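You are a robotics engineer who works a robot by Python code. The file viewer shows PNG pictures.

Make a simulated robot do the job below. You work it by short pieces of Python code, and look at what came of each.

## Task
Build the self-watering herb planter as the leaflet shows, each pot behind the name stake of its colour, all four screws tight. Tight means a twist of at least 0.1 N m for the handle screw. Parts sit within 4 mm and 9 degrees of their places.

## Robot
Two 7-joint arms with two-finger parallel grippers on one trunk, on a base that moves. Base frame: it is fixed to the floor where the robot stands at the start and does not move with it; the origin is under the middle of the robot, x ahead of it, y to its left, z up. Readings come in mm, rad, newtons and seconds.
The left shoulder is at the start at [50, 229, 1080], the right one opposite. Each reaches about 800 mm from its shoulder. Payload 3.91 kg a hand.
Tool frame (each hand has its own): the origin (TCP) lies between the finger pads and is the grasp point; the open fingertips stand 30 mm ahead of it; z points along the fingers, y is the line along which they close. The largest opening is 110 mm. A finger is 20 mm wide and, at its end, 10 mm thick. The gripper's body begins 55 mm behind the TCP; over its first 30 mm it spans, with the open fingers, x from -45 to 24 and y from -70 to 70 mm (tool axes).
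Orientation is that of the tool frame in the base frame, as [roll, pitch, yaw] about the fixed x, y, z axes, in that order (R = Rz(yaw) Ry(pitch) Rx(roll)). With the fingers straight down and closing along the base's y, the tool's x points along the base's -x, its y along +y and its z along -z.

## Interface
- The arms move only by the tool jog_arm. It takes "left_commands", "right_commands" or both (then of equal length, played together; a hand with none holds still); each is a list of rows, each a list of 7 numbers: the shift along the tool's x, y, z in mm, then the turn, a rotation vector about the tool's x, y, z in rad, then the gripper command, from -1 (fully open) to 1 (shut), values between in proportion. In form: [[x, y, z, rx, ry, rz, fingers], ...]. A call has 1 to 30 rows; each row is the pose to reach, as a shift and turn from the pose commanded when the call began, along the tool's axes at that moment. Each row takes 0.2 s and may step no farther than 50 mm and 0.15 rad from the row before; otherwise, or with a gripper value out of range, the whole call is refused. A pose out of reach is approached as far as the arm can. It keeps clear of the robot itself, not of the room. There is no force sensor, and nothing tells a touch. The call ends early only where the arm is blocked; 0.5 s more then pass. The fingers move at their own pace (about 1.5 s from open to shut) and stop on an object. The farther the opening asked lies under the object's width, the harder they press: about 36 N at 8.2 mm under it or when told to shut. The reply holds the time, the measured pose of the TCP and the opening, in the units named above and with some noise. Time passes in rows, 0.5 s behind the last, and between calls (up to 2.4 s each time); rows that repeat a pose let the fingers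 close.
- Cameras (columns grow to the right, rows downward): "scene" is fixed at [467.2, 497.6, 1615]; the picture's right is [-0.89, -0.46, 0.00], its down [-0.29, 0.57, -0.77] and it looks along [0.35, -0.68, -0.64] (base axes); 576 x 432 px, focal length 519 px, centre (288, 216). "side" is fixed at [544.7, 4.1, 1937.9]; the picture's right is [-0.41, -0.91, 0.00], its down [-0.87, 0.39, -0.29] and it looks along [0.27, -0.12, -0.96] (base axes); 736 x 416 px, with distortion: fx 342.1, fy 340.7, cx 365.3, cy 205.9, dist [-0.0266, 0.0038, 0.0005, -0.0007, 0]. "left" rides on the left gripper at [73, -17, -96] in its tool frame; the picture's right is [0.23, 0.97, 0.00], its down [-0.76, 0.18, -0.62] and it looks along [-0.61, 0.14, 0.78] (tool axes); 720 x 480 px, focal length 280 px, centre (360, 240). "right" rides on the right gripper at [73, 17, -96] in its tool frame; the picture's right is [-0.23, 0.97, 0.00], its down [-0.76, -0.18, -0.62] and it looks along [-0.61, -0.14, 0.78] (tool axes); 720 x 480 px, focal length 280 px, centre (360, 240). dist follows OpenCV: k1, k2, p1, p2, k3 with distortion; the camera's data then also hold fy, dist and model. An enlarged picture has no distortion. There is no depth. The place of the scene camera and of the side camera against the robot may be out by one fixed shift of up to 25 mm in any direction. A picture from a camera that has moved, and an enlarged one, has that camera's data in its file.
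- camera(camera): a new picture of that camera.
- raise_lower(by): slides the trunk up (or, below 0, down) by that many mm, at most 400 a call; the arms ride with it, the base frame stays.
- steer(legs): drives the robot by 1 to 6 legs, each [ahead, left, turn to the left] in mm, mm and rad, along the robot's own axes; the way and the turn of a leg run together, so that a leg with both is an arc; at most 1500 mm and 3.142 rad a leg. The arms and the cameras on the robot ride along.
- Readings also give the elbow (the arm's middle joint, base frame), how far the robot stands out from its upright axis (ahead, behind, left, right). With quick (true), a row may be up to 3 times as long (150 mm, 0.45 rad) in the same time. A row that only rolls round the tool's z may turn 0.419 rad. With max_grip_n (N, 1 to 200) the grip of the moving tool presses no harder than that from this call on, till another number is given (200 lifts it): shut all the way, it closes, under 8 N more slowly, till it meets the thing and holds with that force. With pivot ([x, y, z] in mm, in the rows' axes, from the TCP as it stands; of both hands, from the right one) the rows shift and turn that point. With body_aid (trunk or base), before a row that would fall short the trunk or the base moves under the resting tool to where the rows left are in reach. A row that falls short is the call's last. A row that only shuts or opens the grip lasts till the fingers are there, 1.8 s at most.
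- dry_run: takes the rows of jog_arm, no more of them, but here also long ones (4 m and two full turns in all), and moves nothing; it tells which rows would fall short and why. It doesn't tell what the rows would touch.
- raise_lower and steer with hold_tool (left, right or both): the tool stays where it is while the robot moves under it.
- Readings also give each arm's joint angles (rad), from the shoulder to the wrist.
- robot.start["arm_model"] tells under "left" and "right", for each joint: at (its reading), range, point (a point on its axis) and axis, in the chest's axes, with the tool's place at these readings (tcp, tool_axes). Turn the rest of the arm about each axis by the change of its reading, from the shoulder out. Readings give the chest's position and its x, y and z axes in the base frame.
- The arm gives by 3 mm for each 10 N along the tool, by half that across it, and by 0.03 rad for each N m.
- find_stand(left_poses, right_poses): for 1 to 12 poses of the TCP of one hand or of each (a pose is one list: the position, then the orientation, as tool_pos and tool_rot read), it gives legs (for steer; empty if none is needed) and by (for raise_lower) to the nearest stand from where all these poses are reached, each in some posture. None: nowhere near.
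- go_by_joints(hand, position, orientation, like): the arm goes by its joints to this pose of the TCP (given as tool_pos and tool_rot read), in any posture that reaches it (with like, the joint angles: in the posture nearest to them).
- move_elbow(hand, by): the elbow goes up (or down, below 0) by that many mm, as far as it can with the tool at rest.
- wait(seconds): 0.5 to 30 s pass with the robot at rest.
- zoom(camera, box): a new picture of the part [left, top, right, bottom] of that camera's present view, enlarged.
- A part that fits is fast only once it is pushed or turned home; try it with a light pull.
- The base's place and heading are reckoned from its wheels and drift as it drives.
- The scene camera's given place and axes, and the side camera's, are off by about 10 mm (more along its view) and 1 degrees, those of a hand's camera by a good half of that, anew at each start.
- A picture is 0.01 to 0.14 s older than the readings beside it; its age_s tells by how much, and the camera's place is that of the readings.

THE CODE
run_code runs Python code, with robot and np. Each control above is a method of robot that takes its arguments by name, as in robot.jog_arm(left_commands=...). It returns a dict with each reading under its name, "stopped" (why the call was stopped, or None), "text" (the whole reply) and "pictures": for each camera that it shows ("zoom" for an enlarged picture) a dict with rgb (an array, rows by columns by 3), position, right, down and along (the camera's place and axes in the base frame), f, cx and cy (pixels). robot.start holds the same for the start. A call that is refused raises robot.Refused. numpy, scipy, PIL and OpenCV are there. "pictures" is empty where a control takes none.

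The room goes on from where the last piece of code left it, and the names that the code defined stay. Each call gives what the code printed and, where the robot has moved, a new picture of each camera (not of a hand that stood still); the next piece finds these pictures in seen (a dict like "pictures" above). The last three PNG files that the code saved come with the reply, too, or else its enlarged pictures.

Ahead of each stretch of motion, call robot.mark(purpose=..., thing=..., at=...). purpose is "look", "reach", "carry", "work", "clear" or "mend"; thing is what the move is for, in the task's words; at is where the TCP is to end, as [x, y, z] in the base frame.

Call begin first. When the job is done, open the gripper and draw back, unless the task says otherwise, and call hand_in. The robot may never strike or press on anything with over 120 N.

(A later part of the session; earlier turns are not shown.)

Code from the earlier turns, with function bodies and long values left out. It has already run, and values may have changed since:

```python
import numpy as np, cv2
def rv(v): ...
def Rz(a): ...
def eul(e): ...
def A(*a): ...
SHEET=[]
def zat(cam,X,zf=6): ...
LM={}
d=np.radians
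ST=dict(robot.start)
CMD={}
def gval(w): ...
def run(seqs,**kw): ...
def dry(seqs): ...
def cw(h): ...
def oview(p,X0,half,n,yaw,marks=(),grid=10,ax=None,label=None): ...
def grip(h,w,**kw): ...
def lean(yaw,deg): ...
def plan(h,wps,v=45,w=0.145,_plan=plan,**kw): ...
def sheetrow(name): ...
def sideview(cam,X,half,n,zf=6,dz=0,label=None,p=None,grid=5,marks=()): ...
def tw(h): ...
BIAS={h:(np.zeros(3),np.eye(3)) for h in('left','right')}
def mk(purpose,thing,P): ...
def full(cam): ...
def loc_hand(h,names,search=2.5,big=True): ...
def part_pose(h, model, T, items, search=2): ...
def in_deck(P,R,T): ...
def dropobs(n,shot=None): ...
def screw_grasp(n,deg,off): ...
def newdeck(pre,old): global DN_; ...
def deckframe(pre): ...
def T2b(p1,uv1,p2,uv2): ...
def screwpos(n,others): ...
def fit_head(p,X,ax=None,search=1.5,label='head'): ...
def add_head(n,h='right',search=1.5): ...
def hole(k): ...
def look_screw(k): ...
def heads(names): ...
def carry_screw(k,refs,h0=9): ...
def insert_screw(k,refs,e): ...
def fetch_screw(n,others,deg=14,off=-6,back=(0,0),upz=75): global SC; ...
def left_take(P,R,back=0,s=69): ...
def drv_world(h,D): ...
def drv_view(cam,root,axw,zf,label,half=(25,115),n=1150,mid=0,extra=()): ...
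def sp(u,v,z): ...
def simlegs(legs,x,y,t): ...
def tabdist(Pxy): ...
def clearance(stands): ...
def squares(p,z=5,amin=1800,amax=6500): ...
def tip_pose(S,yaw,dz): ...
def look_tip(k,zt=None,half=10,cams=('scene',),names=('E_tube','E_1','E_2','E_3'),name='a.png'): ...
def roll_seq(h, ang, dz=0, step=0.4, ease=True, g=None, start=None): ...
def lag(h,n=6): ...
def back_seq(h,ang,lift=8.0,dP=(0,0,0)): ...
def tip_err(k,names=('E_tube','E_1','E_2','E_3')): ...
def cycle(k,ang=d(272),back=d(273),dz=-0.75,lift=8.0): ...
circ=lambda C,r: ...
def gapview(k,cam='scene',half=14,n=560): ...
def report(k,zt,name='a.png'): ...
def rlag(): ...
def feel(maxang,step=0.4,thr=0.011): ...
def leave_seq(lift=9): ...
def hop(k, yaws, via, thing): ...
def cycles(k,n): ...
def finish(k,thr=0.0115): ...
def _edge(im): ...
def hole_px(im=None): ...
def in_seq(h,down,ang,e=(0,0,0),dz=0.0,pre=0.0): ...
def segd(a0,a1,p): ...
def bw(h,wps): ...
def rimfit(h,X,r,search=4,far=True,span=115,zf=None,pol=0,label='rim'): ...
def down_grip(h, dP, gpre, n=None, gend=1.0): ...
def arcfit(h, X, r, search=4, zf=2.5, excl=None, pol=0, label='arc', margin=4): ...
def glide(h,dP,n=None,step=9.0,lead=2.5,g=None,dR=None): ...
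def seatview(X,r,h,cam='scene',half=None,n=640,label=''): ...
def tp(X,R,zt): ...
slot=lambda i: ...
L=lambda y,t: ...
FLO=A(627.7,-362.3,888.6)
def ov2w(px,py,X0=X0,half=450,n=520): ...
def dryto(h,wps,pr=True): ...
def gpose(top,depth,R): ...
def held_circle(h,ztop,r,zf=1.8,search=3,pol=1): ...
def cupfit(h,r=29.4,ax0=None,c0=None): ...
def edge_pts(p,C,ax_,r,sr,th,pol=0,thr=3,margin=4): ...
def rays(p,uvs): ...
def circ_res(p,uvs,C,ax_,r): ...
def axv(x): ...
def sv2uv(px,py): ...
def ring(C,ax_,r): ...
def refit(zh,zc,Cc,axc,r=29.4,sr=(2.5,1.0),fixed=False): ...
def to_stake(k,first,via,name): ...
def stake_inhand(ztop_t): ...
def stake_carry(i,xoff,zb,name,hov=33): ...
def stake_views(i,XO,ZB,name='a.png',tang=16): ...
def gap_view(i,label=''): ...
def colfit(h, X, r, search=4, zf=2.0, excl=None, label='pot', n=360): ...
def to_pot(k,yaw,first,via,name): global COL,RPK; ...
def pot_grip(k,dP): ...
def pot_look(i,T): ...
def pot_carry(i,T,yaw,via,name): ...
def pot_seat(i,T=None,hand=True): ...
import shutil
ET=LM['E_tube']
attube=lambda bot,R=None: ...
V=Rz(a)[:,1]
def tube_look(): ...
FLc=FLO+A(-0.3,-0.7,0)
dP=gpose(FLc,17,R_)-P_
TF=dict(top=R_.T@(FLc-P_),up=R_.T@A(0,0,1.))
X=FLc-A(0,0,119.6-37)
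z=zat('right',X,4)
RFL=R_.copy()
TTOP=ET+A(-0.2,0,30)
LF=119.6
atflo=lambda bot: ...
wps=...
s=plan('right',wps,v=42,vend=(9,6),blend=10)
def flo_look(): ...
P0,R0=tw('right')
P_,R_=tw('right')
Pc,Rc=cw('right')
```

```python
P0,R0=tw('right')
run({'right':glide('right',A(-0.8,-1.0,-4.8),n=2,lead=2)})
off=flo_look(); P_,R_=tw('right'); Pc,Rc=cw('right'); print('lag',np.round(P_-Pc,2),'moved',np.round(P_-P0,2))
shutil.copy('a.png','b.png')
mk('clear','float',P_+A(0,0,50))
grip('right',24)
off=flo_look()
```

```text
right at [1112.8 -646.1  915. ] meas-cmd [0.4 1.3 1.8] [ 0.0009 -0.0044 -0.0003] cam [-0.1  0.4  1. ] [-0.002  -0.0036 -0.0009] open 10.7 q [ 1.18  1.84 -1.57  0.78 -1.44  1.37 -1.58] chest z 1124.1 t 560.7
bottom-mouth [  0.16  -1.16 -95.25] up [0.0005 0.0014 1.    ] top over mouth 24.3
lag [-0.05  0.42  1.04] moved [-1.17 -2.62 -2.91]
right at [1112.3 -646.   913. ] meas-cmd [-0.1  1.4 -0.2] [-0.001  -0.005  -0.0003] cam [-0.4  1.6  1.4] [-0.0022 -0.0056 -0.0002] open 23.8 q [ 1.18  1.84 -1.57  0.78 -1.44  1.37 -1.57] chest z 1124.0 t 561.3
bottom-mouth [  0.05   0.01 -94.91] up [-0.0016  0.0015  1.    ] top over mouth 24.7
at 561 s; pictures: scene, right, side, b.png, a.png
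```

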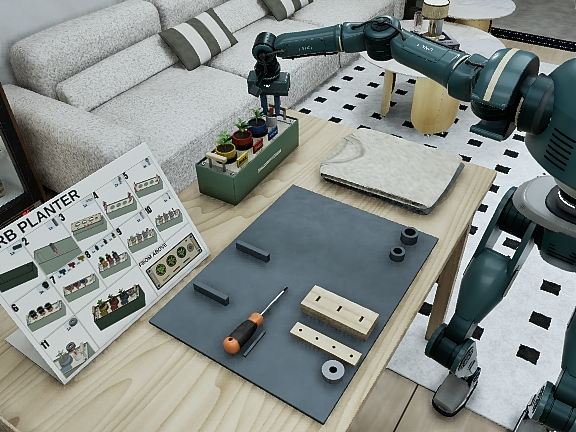

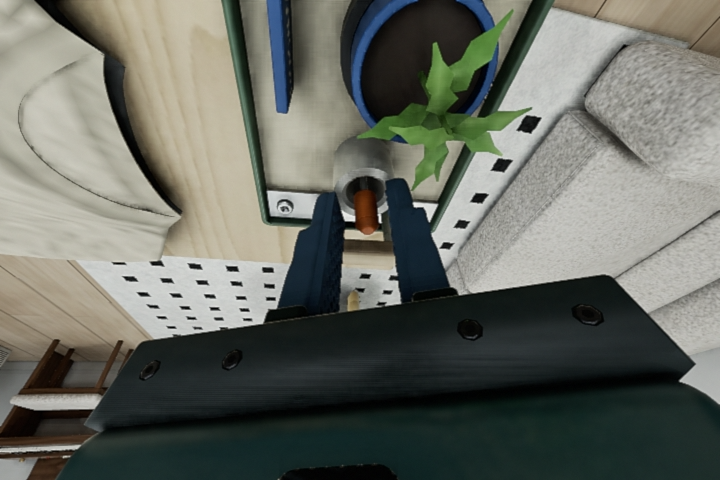

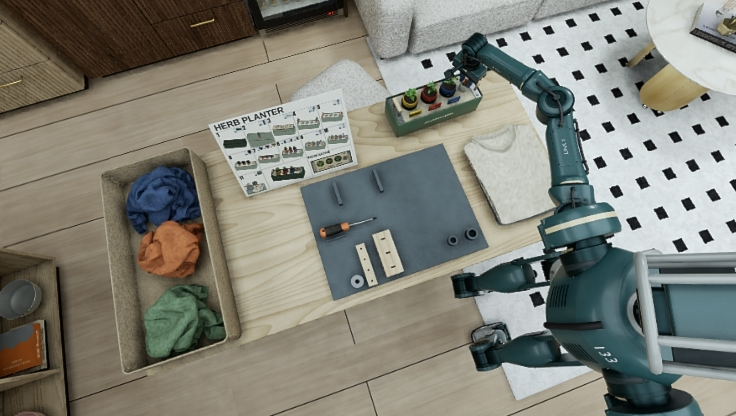

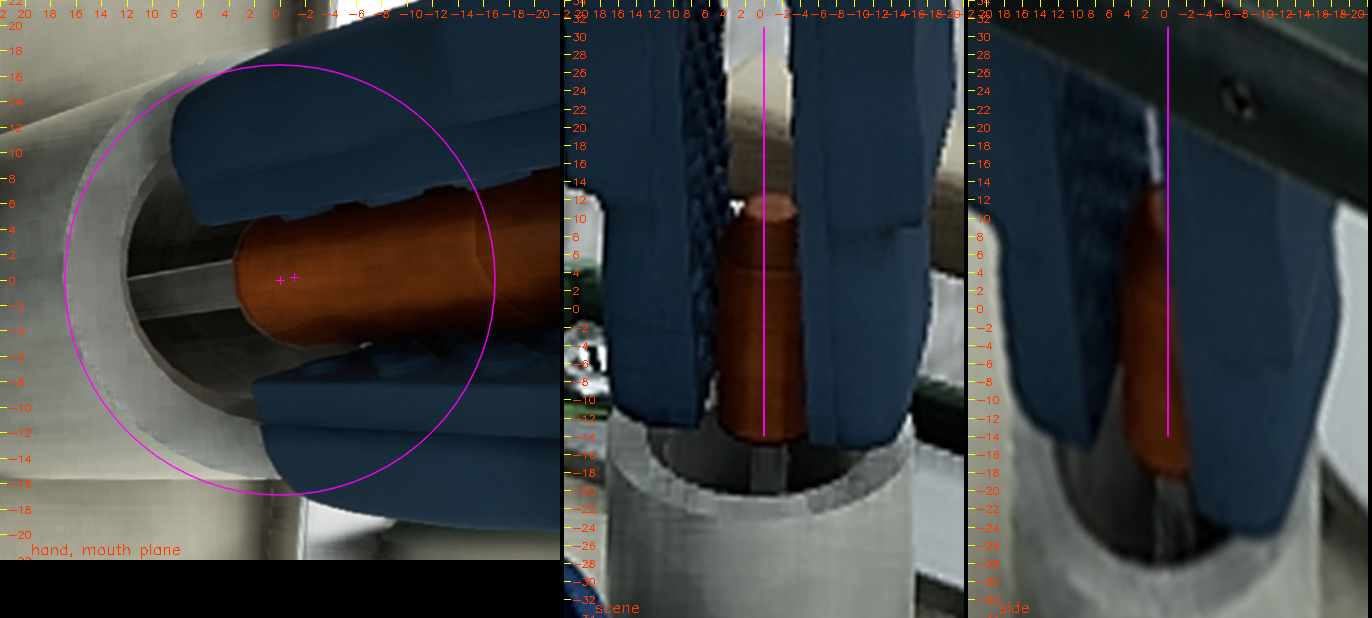

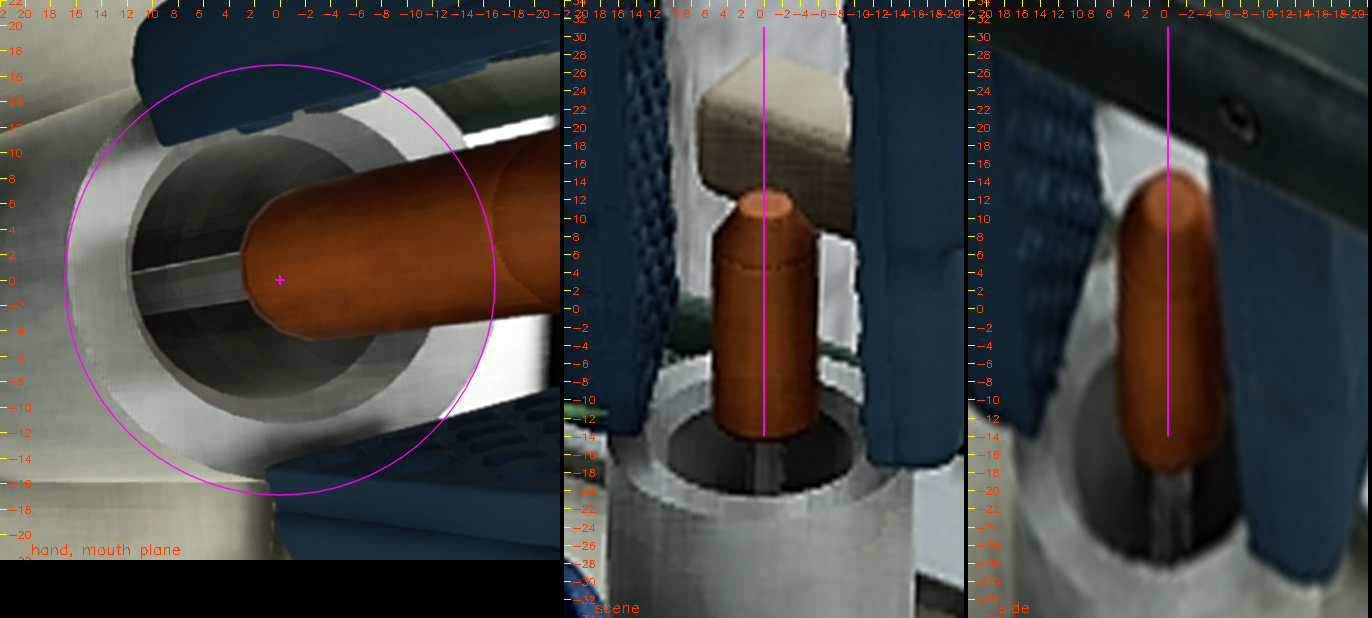

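```python
RC=lean(278,-7); CAP=LM['cap']; Pg=gpose(CAP,12,RC)
Pc,Rc=cw('right'); BIAS['right']=(A(-0.8,-0.3,0.3),np.eye(3))
wps=[(Pc+A(0,0,32),Rc,gval(30)),(Pc+A(-30,0,52),Rc,gval(40))]+bw('right',[(A(1010,-590,965),lean(284,-10),gval(55)),(A(810,-300,925),RC,gval(64)),(Pg+A(12,-22,58),RC),(Pg+A(0,0,24),RC)])
s=plan('right',wps,vend=(14,10),blend=20)
print(len(s),[np.round(x[0]-CMD['right'][0],1).tolist() for x in s[:5]],[np.round(x[0]-s[-1][0],1).tolist() for x in s[-5:]])
if dry({'right':s}):
    mk('reach','gauge cap',Pg); run({'right':s},max_grip_n=200)
    full('right'); P_,R_=tw('right'); SHEET.clear()
    C,n_=arcfit('right',CAP,21,search=3,zf=2.5,pol=-1); SHEET.pop()
    z=zat('right',CAP,2.5); oview(z,C,30,600,0,grid=5,marks=[C,circ(C,21),circ(C,7.3)],label='cap')
    sideview('scene',CAP,(30,30),500,label='scene',grid=5,marks=[np.array([CAP,CAP-A(0,0,15.7)])])
    dP=gpose(C,12,R_)-P_; print(np.round(C-CAP,2),n_,'move',np.round(dP,2))
    sideview('scene',TTOP,(38,26),400,label='tube',grid=2,marks=[np.array([ET,TTOP+A(0,0,25)])])
    sheetrow('a.png')
```

```text
23 [[-0.0, 0.0, 15.3], [-13.3, 0.1, 40.9], [-49.0, 15.7, 51.9], [-82.8, 43.4, 51.6], [-112.5, 75.1, 49.2]] [[34.3, -60.2, 43.0], [14.9, -27.2, 33.5], [5.9, -11.0, 16.9], [2.6, -4.9, 7.5], [0.0, 0.0, 0.0]]
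dry: every row is in reach
right at [634.4  -6.  825.6] meas-cmd [-1.8  0.1 -0.6] [ 0.0008 -0.0035  0.0047] cam [-3.   1.2 -0.6] [ 0.0014 -0.0053  0.0014] open 64.2 q [ 1.28  0.32 -1.26  0.71 -1.91  1.62  0.02] chest z 1124.4 t 566.4
[-0.79  1.04  0.  ] 120 move [  1.27  -0.55 -23.06]
at 566 s; pictures: scene, right, side, a.png
```

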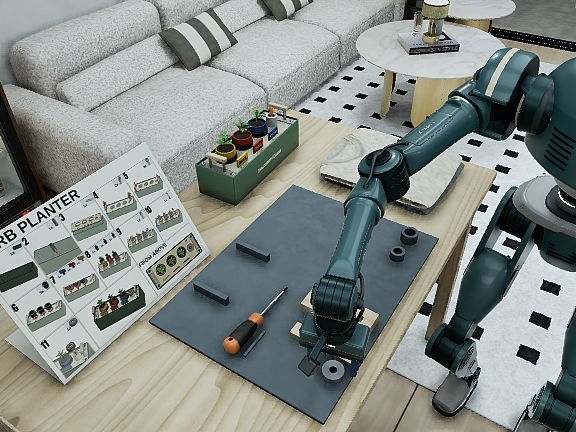

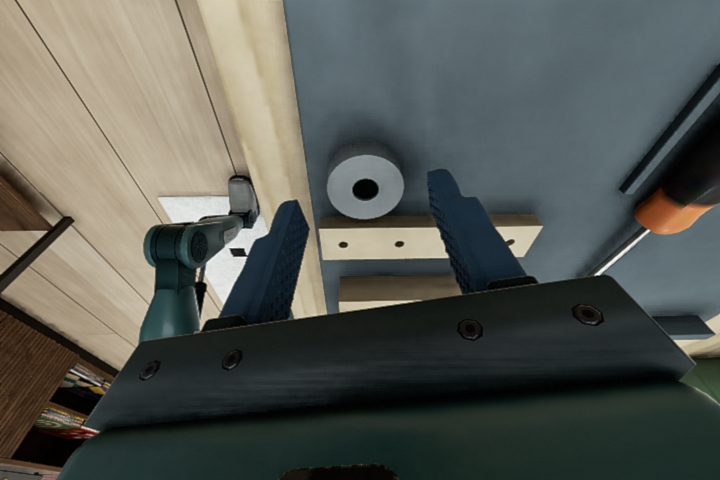

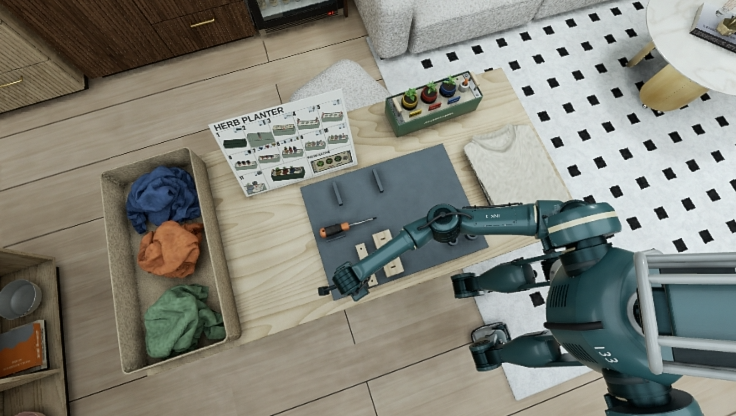

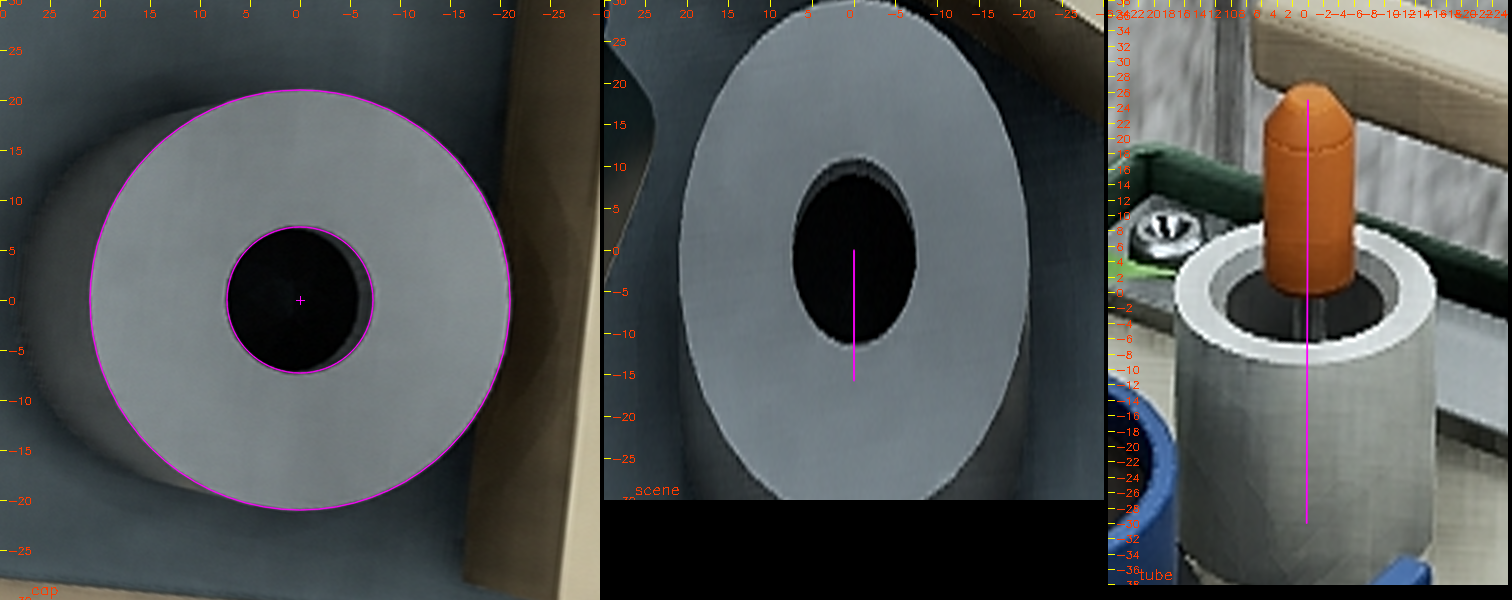

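```python
CAPc=C.copy()
run({'right':down_grip('right',dP,52)})
full('right'); P_,R_=tw('right'); F=P_+30*R_[:,2]; ya=np.arctan2(R_[1,1],R_[0,1]); SHEET.clear()
C,n_=arcfit('right',A(F[0],F[1],CAP[2]),21,search=3,zf=2.0,pol=-1,excl=lambda t:abs(np.cos(t-ya))>0.9); SHEET.pop()
z=zat('right',C,2.0); oview(z,C,30,600,0,grid=5,marks=[C,circ(C,21),circ(C,7.3)],label='cap')
TC=dict(top=R_.T@(C-P_),up=R_.T@A(0,0,1.)); print(TC,n_,np.round(C-CAPc,2),np.round(C-F,2))
sheetrow('a.png')
```

```text
right at [635.   -7.6 802.5] meas-cmd [-2.6 -0.9 -0.6] [ 0.001  -0.0054  0.005 ] cam [-3.6 -0.5  0.1] [ 0.0005 -0.0043  0.0038] open 40.6 q [ 1.25  0.3  -1.28  0.68 -1.92  1.57  0.  ] chest z 1124.4 t 568.5
{'top': array([-0.8914,  0.0919, 18.7727]), 'up': array([-0.1219,  0.0043, -0.9925])} 85 [-0.59 -1.27  0.  ] [-0.03  0.49 11.25]
at 569 s; pictures: scene, right, side, a.png
```

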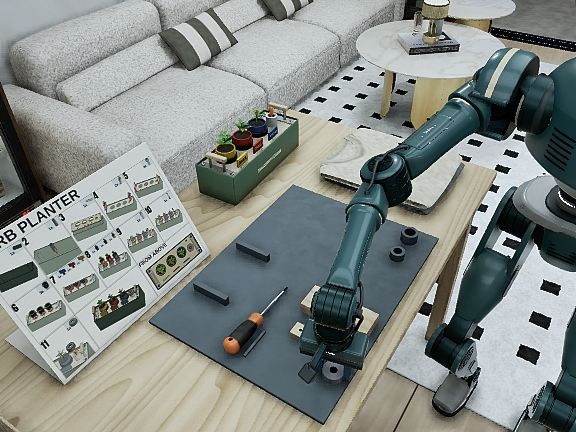

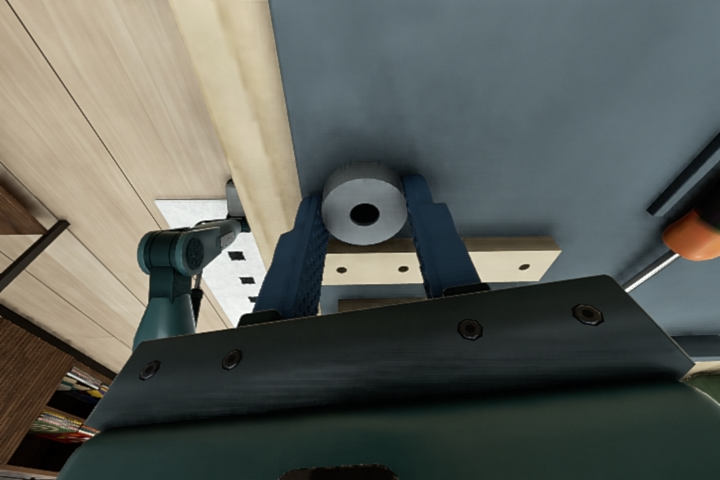

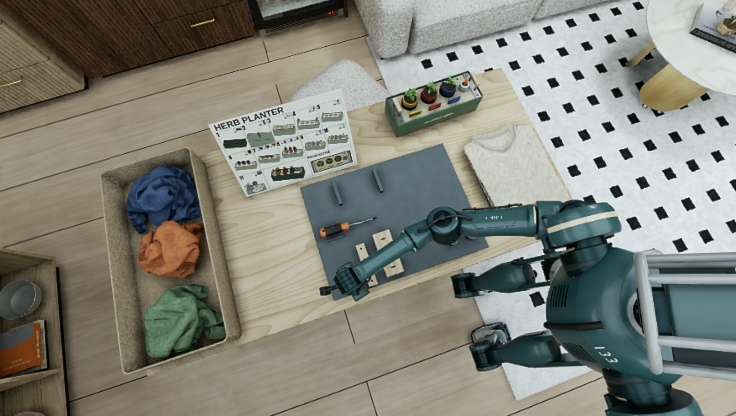

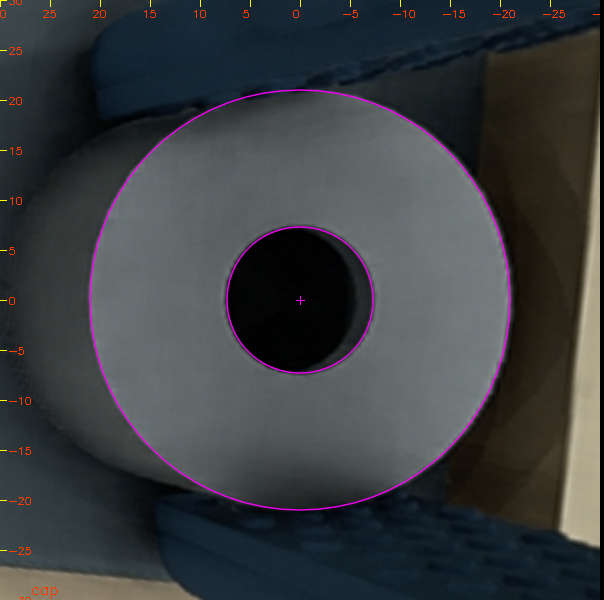

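```python
TC['top'][1]=0; RCL=Rz(d(2))@R_; HC=15.7; TTOP=ET+A(0.2,0.4,30)
atcap=lambda bot: bot+A(0,0,HC)-RCL@TC['top']
Pc,Rc=cw('right'); BIAS['right']=(A(-0.3,0.5,0.8),rv(A(0.002,-0.002,0)))
wps=[(Pc+A(0,0,16),Rc),(Pc+A(4,-4,50),Rc)]+bw('right',[(A(800,-290,925),RCL),(atcap(TTOP-95*V+A(0,0,42)),RCL),(atcap(TTOP-8*V+A(0,0,40)),RCL),(atcap(TTOP+A(0,0,29)),RCL)])
s=plan('right',wps,v=45,vend=(12,6),blend=12)
print(len(s),[np.round(x[0]-CMD['right'][0],1).tolist() for x in s[:5]],[np.round(x[0]-s[-1][0],1).tolist() for x in s[-6:]])
def cap_look(zc=14,hv=36):
    SHEET.clear(); full('right'); P_,R_=tw('right'); top=P_+R_@TC['top']; up=R_@TC['up']; bot=top-HC*up
    print('bottom-mouth',np.round(bot-TTOP,2),'up',np.round(up,4))
    z=zat('right',TTOP,3); oview(z,TTOP,26,560,0,grid=2,marks=[TTOP,circ(TTOP,16.9),A(bot[0],bot[1],TTOP[2])],label='hand, mouth plane')
    sideview('scene',TTOP+A(0,0,zc),(hv,28),560,label='scene',grid=2,marks=[np.array([TTOP,TTOP+A(0,0,45)])])
    sideview('side',TTOP+A(0,0,zc),(hv,28),560,label='side',grid=2,marks=[np.array([TTOP,TTOP+A(0,0,45)])])
    sheetrow('a.png'); return bot-TTOP
if dry({'right':s}):
    mk('carry','gauge cap',atcap(TTOP-A(0,0,13))); run({'right':s}); off=cap_look(20,40)
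```

```text
24 [[0.2, -0.2, 15.5], [4.2, -4.9, 45.7], [24.0, -39.8, 59.1], [45.0, -77.4, 68.6], [66.0, -115.1, 78.1]] [[-90.1, 6.3, 12.8], [-48.3, 2.8, 11.9], [-20.0, 1.2, 11.3], [-7.4, 0.4, 9.1], [-3.5, 0.2, 4.8], [0.0, 0.0, 0.0]]
dry: every row is in reach
right at [1115.9 -648.   942. ] meas-cmd [ 2.   0.3 -0. ] [-0.0025  0.0022 -0.0005] cam [-0.9  1.   0.9] [-0.0043  0.0017 -0.0026] open 40.6 q [ 1.11  1.82 -1.43  0.64 -1.39  1.48 -1.55] chest z 1124.4 t 573.7
bottom-mouth [-0.72  0.28 29.09] up [0.0037 0.0063 1.    ]
at 574 s; pictures: scene, right, side, a.png
```

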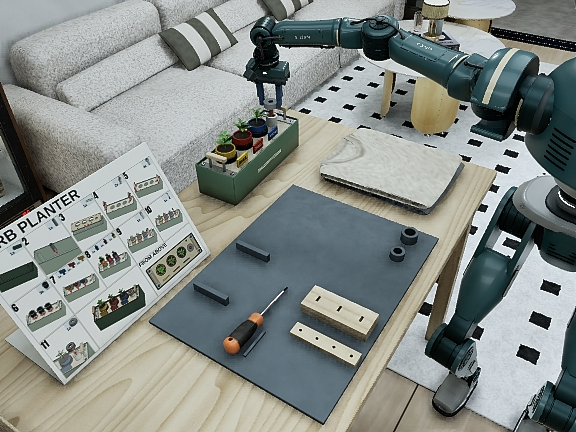

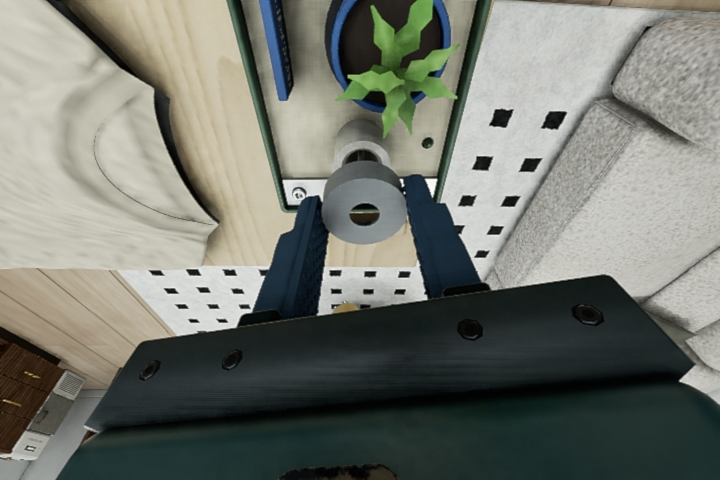

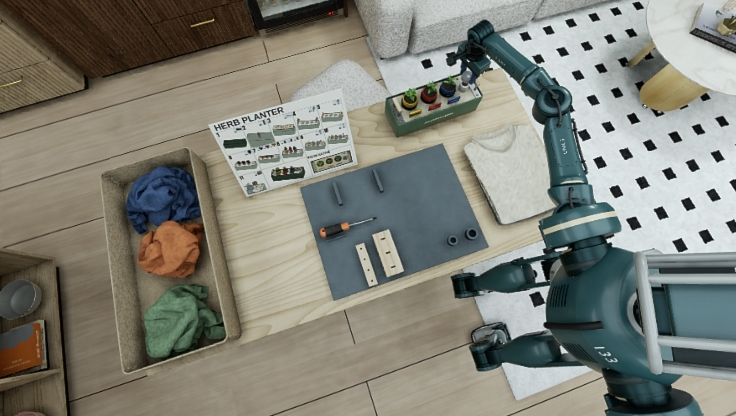

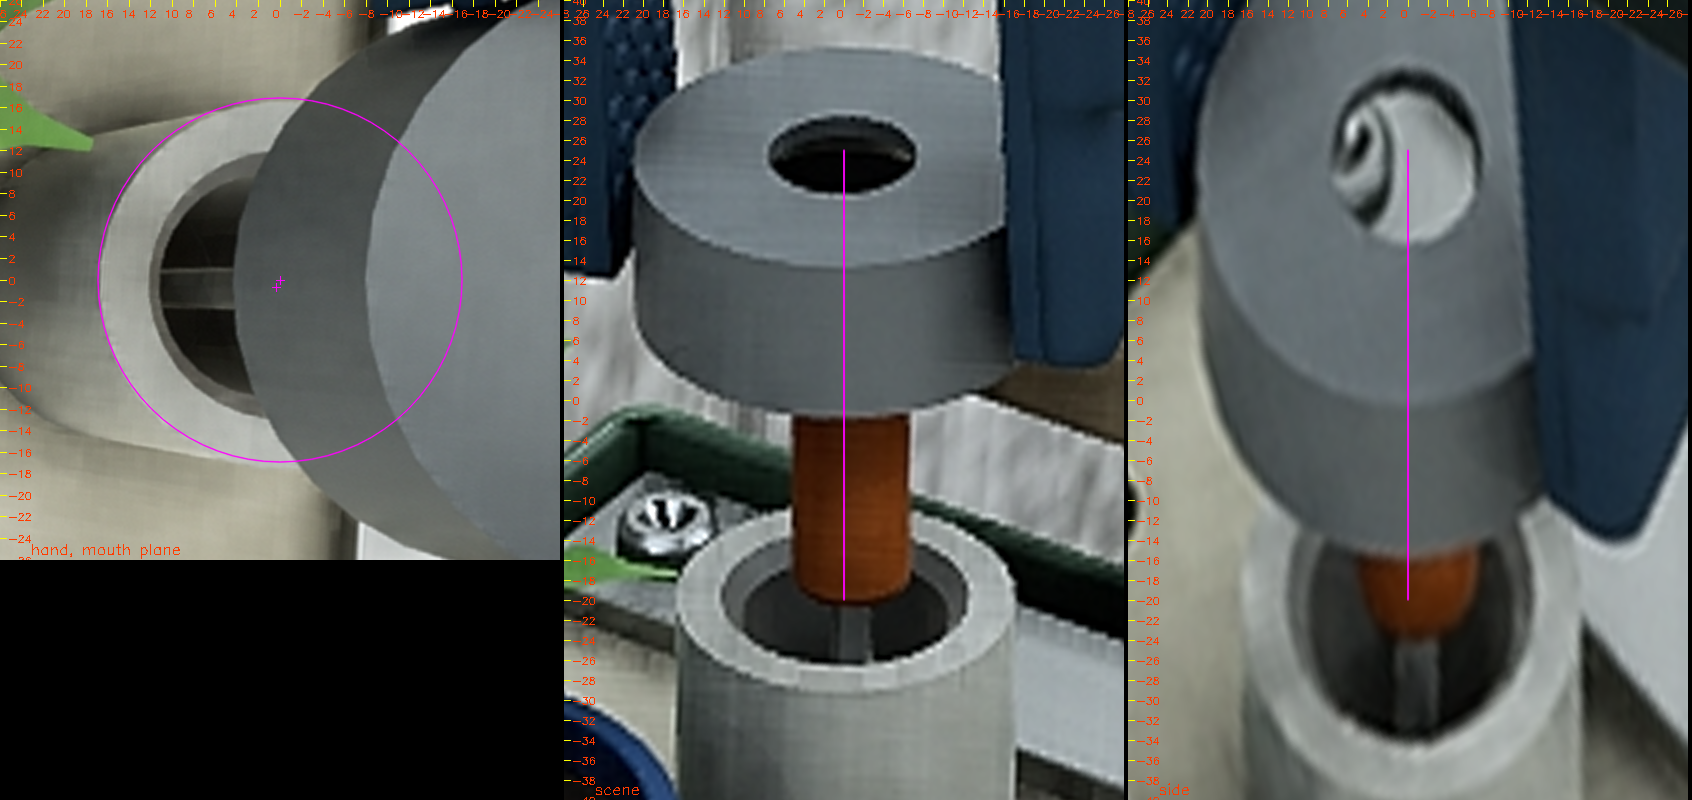

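```python
P0,R0=tw('right')
run({'right':glide('right',A(0,-0.4,-27.5),n=6,lead=3)})
off=cap_look(2,34); P_,R_=tw('right'); Pc,Rc=cw('right'); print('lag',np.round(P_-Pc,2),'moved',np.round(P_-P0,2))
```

```text
right at [1114.4 -647.6  914.9] meas-cmd [0.5 1.1 0.4] [-0.0025  0.0022 -0.0025] cam [2.2 1.7 0.6] [-0.0032  0.0001 -0.0015] open 40.6 q [ 1.14  1.79 -1.57  0.63 -1.3   1.4  -1.56] chest z 1124.4 t 575.2
bottom-mouth [2.38 0.64 1.29] up [0.0021 0.0052 1.    ]
lag [2.15 1.72 0.57] moved [  3.04   0.32 -27.8 ]
at 575 s; pictures: scene, right, side, a.png
```

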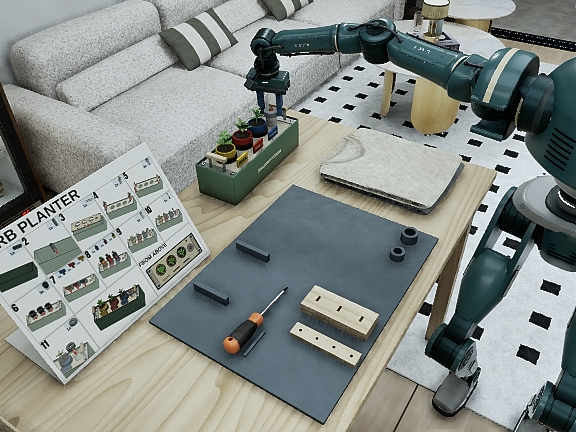

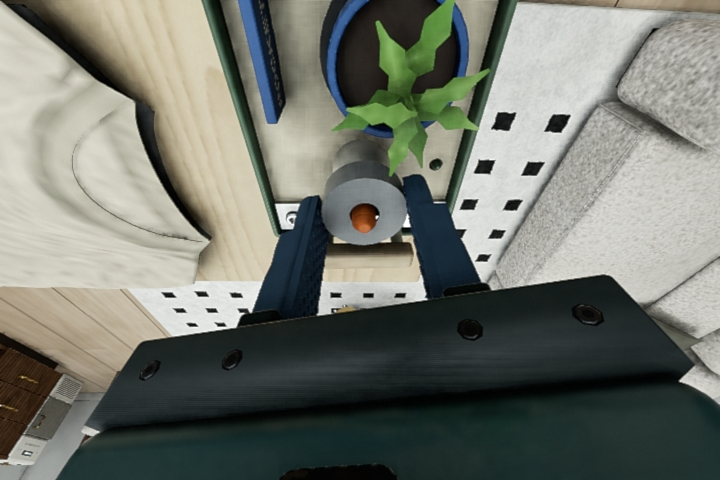

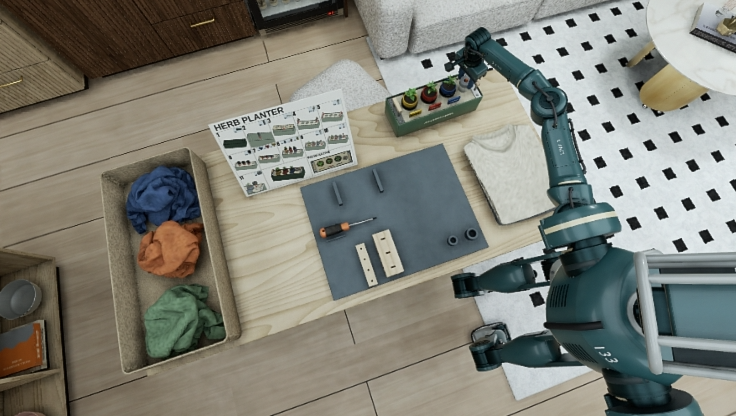

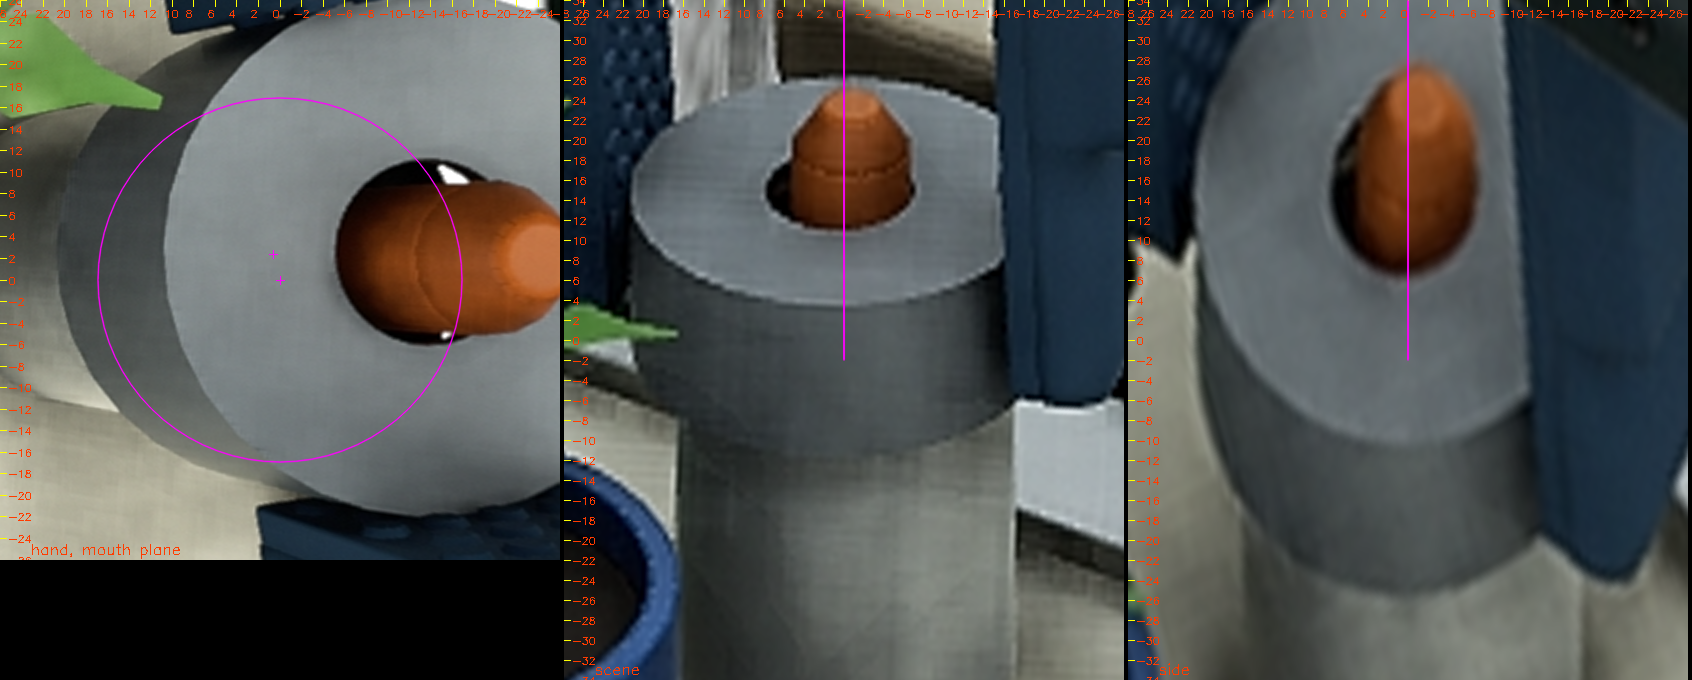

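```python
P0,R0=tw('right'); z0=ST['right_tool_pos'][2]
mk('work','gauge cap',P0-A(0,0,14))
run({'right':glide('right',A(-0.4,-0.5,-11),n=4,lead=3)})
off=cap_look(-4,34); P_,R_=tw('right'); Pc,Rc=cw('right'); print('lag',np.round(P_-Pc,2),'moved',np.round(P_-P0,2),ST['right_tool_pos'][2]-z0)
```

```text
right at [1114.5 -649.   905.1] meas-cmd [1.  0.2 1.6] [-0.0052  0.0005 -0.0044] cam [0.6 0.4 2.3] [-0.0052  0.0008 -0.0025] open 40.6 q [ 1.15  1.79 -1.62  0.64 -1.26  1.37 -1.56] chest z 1124.3 t 576.2
bottom-mouth [ 0.41 -1.21 -7.93] up [0.0027 0.0072 1.    ]
lag [0.61 0.43 2.35] moved [-1.94 -1.78 -9.22] -9.799999999999955
at 576 s; pictures: scene, right, side, a.png
```

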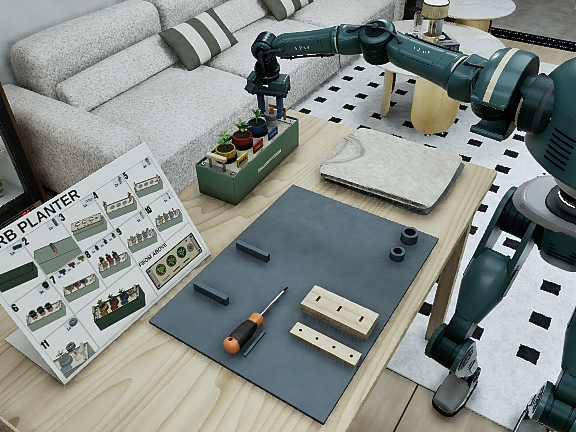

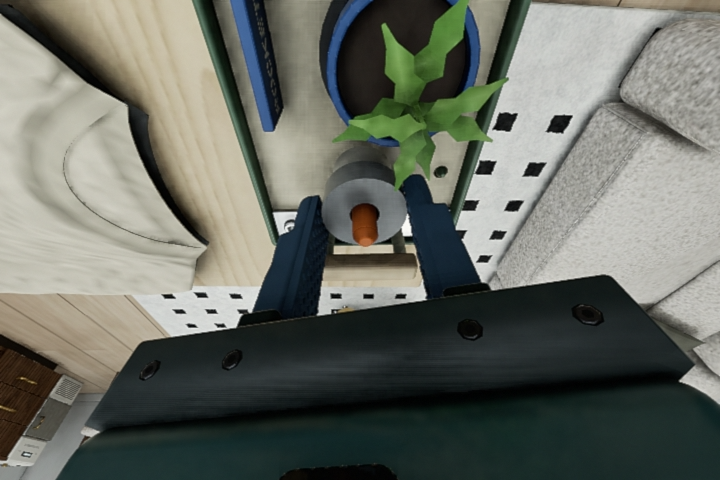

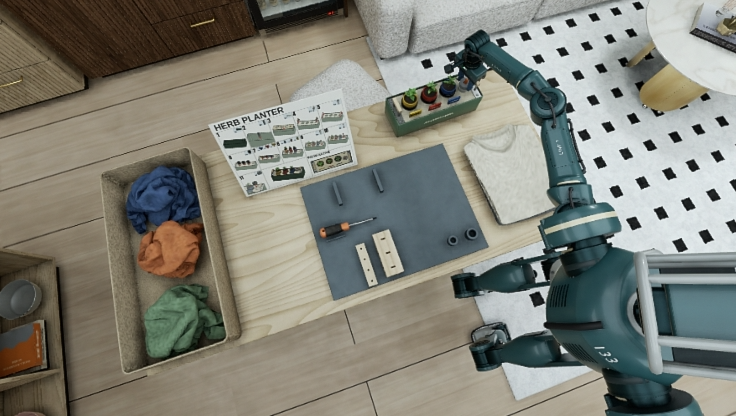

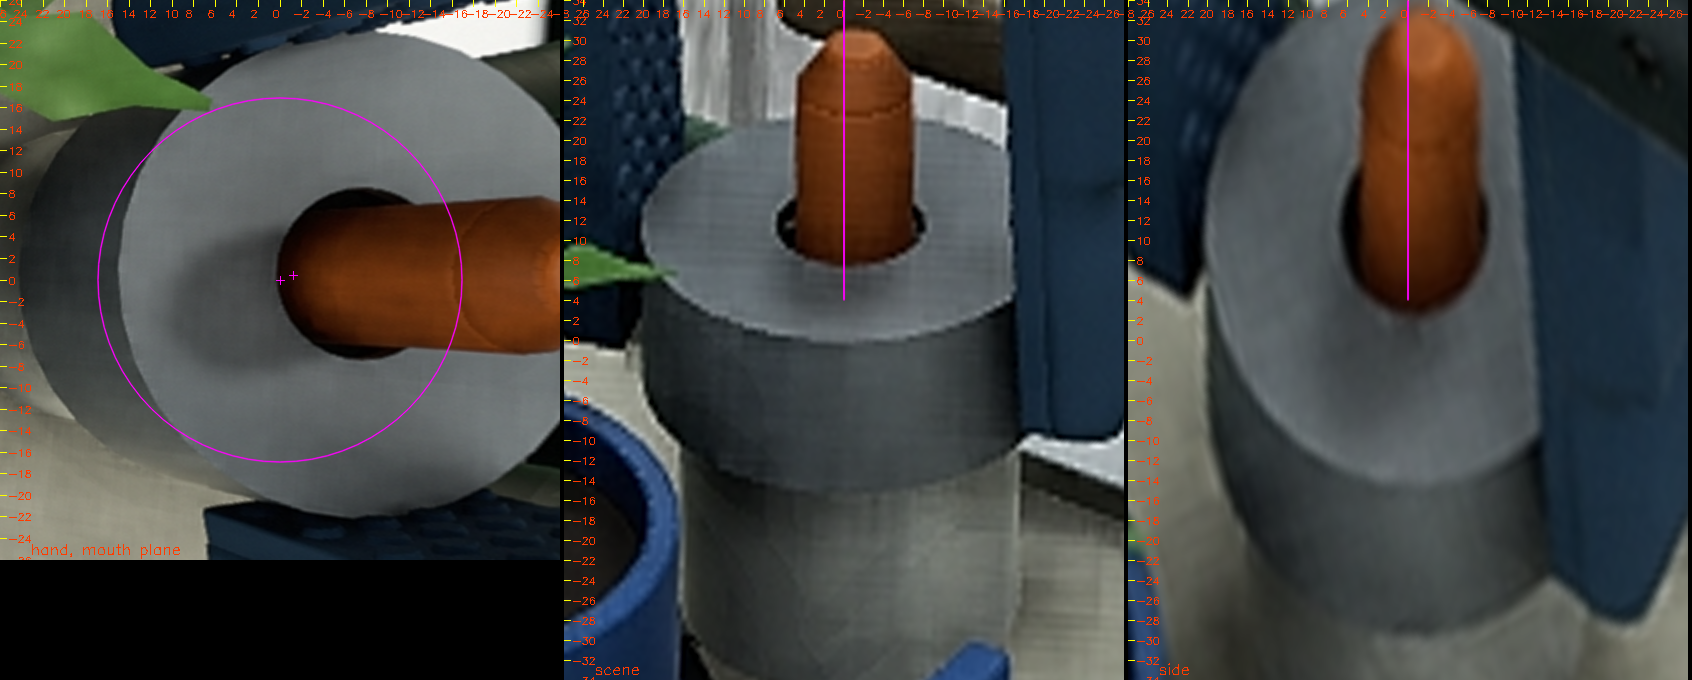

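```python
P0,R0=tw('right'); z0=ST['right_tool_pos'][2]
run({'right':glide('right',A(0,0.3,-8),n=3,lead=3)})
off=cap_look(-4,34); P_,R_=tw('right'); Pc,Rc=cw('right'); print('lag',np.round(P_-Pc,2),'moved',np.round(P_-P0,2),ST['right_tool_pos'][2]-z0)
```

```text
right at [1114.5 -648.4  902.7] meas-cmd [1.  0.5 7.2] [-0.0047 -0.0024 -0.005 ] cam [0.4 0.7 7.1] [-0.0041 -0.0034 -0.0032] open 40.6 q [ 1.15  1.78 -1.65  0.63 -1.25  1.36 -1.56] chest z 1125.5 t 577.1
bottom-mouth [  0.35  -0.58 -11.14] up [-0.0014  0.006   1.    ]
lag [0.41 0.73 7.14] moved [-0.21  0.6  -3.21] -2.3999999999999773
at 577 s; pictures: scene, side, a.png
```

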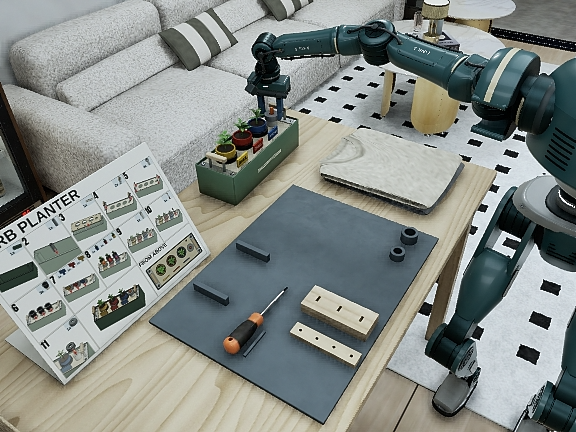

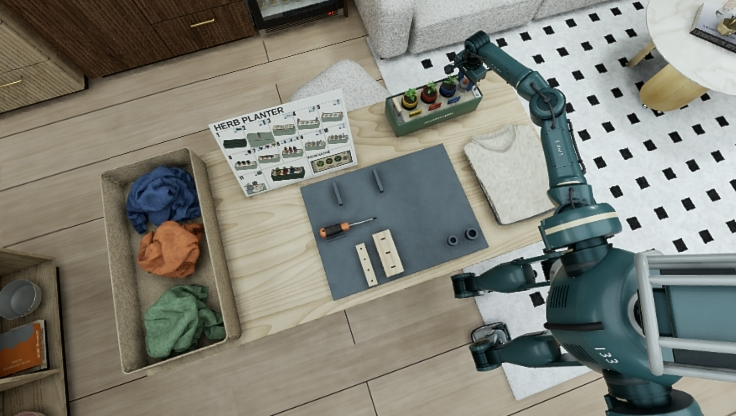

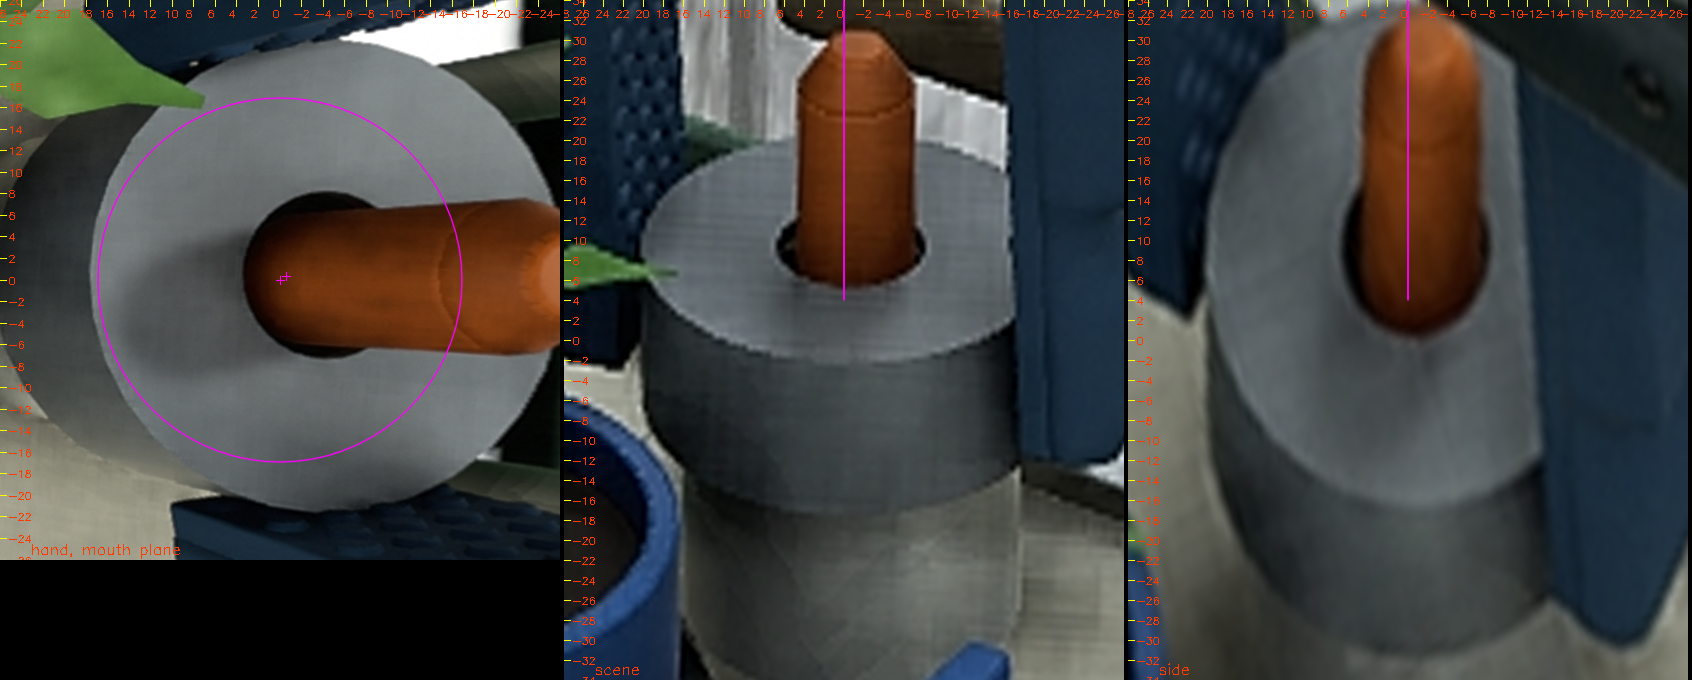

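```python
P0,R0=tw('right'); z0=ST['right_tool_pos'][2]
run({'right':glide('right',A(0,0,-5.5),n=2,lead=3)})
off=cap_look(-4,34); P_,R_=tw('right'); Pc,Rc=cw('right'); print('lag',np.round(P_-Pc,2),'moved',np.round(P_-P0,2),ST['right_tool_pos'][2]-z0)
```

```text
right at [1113.8 -647.8  901.8] meas-cmd [ 0.3  1.1 11.8] [ 0.0027 -0.0102  0.0001] cam [ 0.1  0.6 12.1] [ 0.0031 -0.0095  0.0013] open 40.6 q [ 1.2   1.79 -1.67  0.63 -1.27  1.36 -1.57] chest z 1121.6 t 578.0
bottom-mouth [  0.28  -0.42 -11.68] up [-0.0075 -0.0012  1.    ]
lag [ 0.12  0.64 12.11] moved [-0.29 -0.09 -0.53] -0.900000000000091
at 578 s; pictures: scene, side, a.png
```

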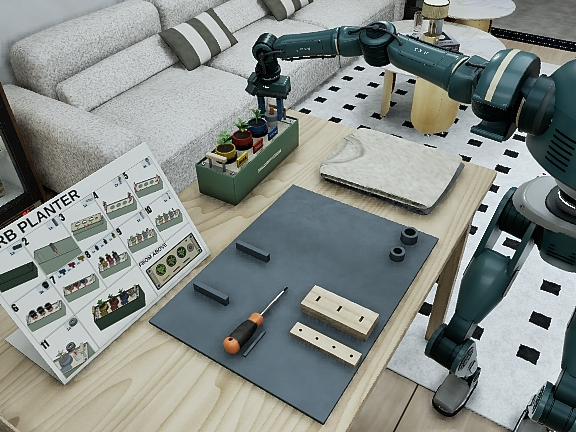

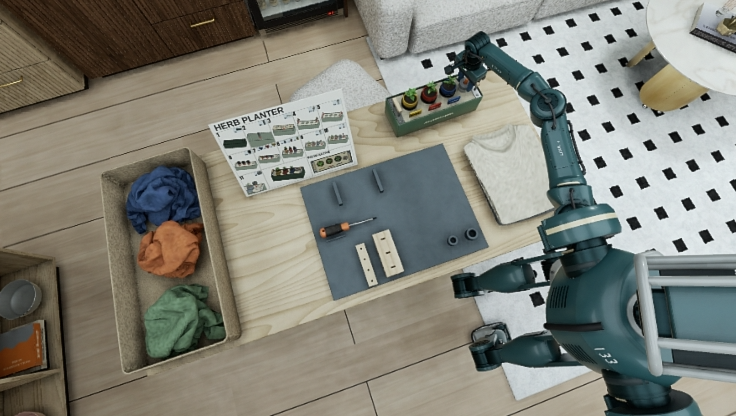

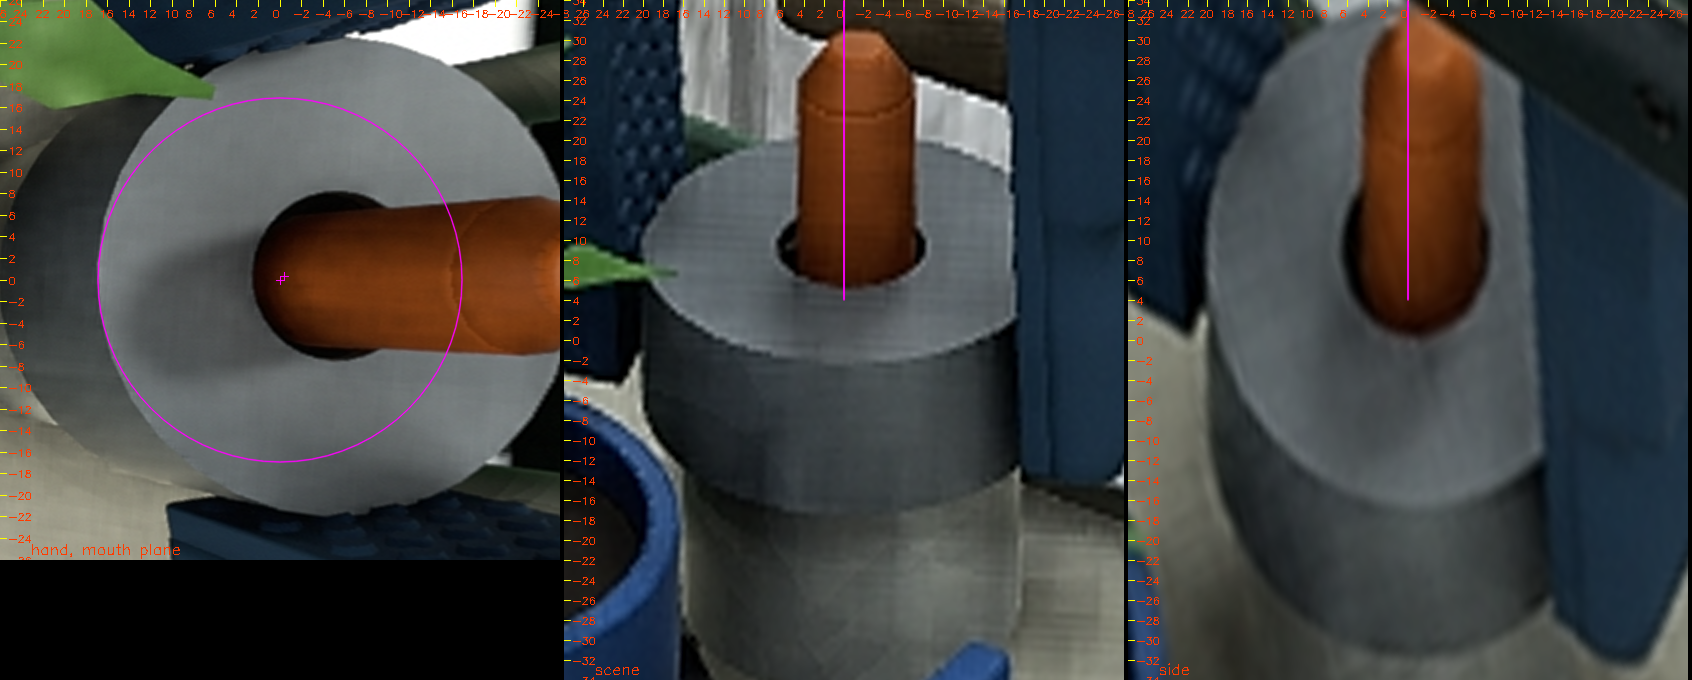

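```python
def foot_view(label):
    z=zat('scene',ET+A(0,0,20),6); acc=z['rgb'].astype(float)
    for k in range(3): acc+=zat('scene',ET+A(0,0,20),6)['rgb']
    z['rgb']=(255*(acc/4/255)**0.7).astype(np.uint8)
    sideview('scene',ET+A(0,0,22),(40,28),560,label=label,grid=2,p=z,marks=[np.array([ET,ET+A(0,0,55)])]); return SHEET.pop()
im0=foot_view('pressed')
z0=ST['right_tool_pos'][2]
run({'right':glide('right',A(0,0,15.0),n=4)})
im1=foot_view('pulled'); print(ST['right_tool_pos'][2]-z0)
SHEET.clear(); SHEET.extend([im0,im1]); sheetrow('a.png')
```

```text
right at [1113.6 -648.3  904.6] meas-cmd [ 0.1  0.6 -0.4] [ 0.0002 -0.0016  0.006 ] cam [-0.8  0.9  0.4] [ 0.0025 -0.0001  0.0051] open 40.6 q [ 1.18  1.8  -1.62  0.65 -1.29  1.38 -1.56] chest z 1122.8 t 579.0
2.800000000000068
at 579 s; pictures: scene, right, side, a.png
```

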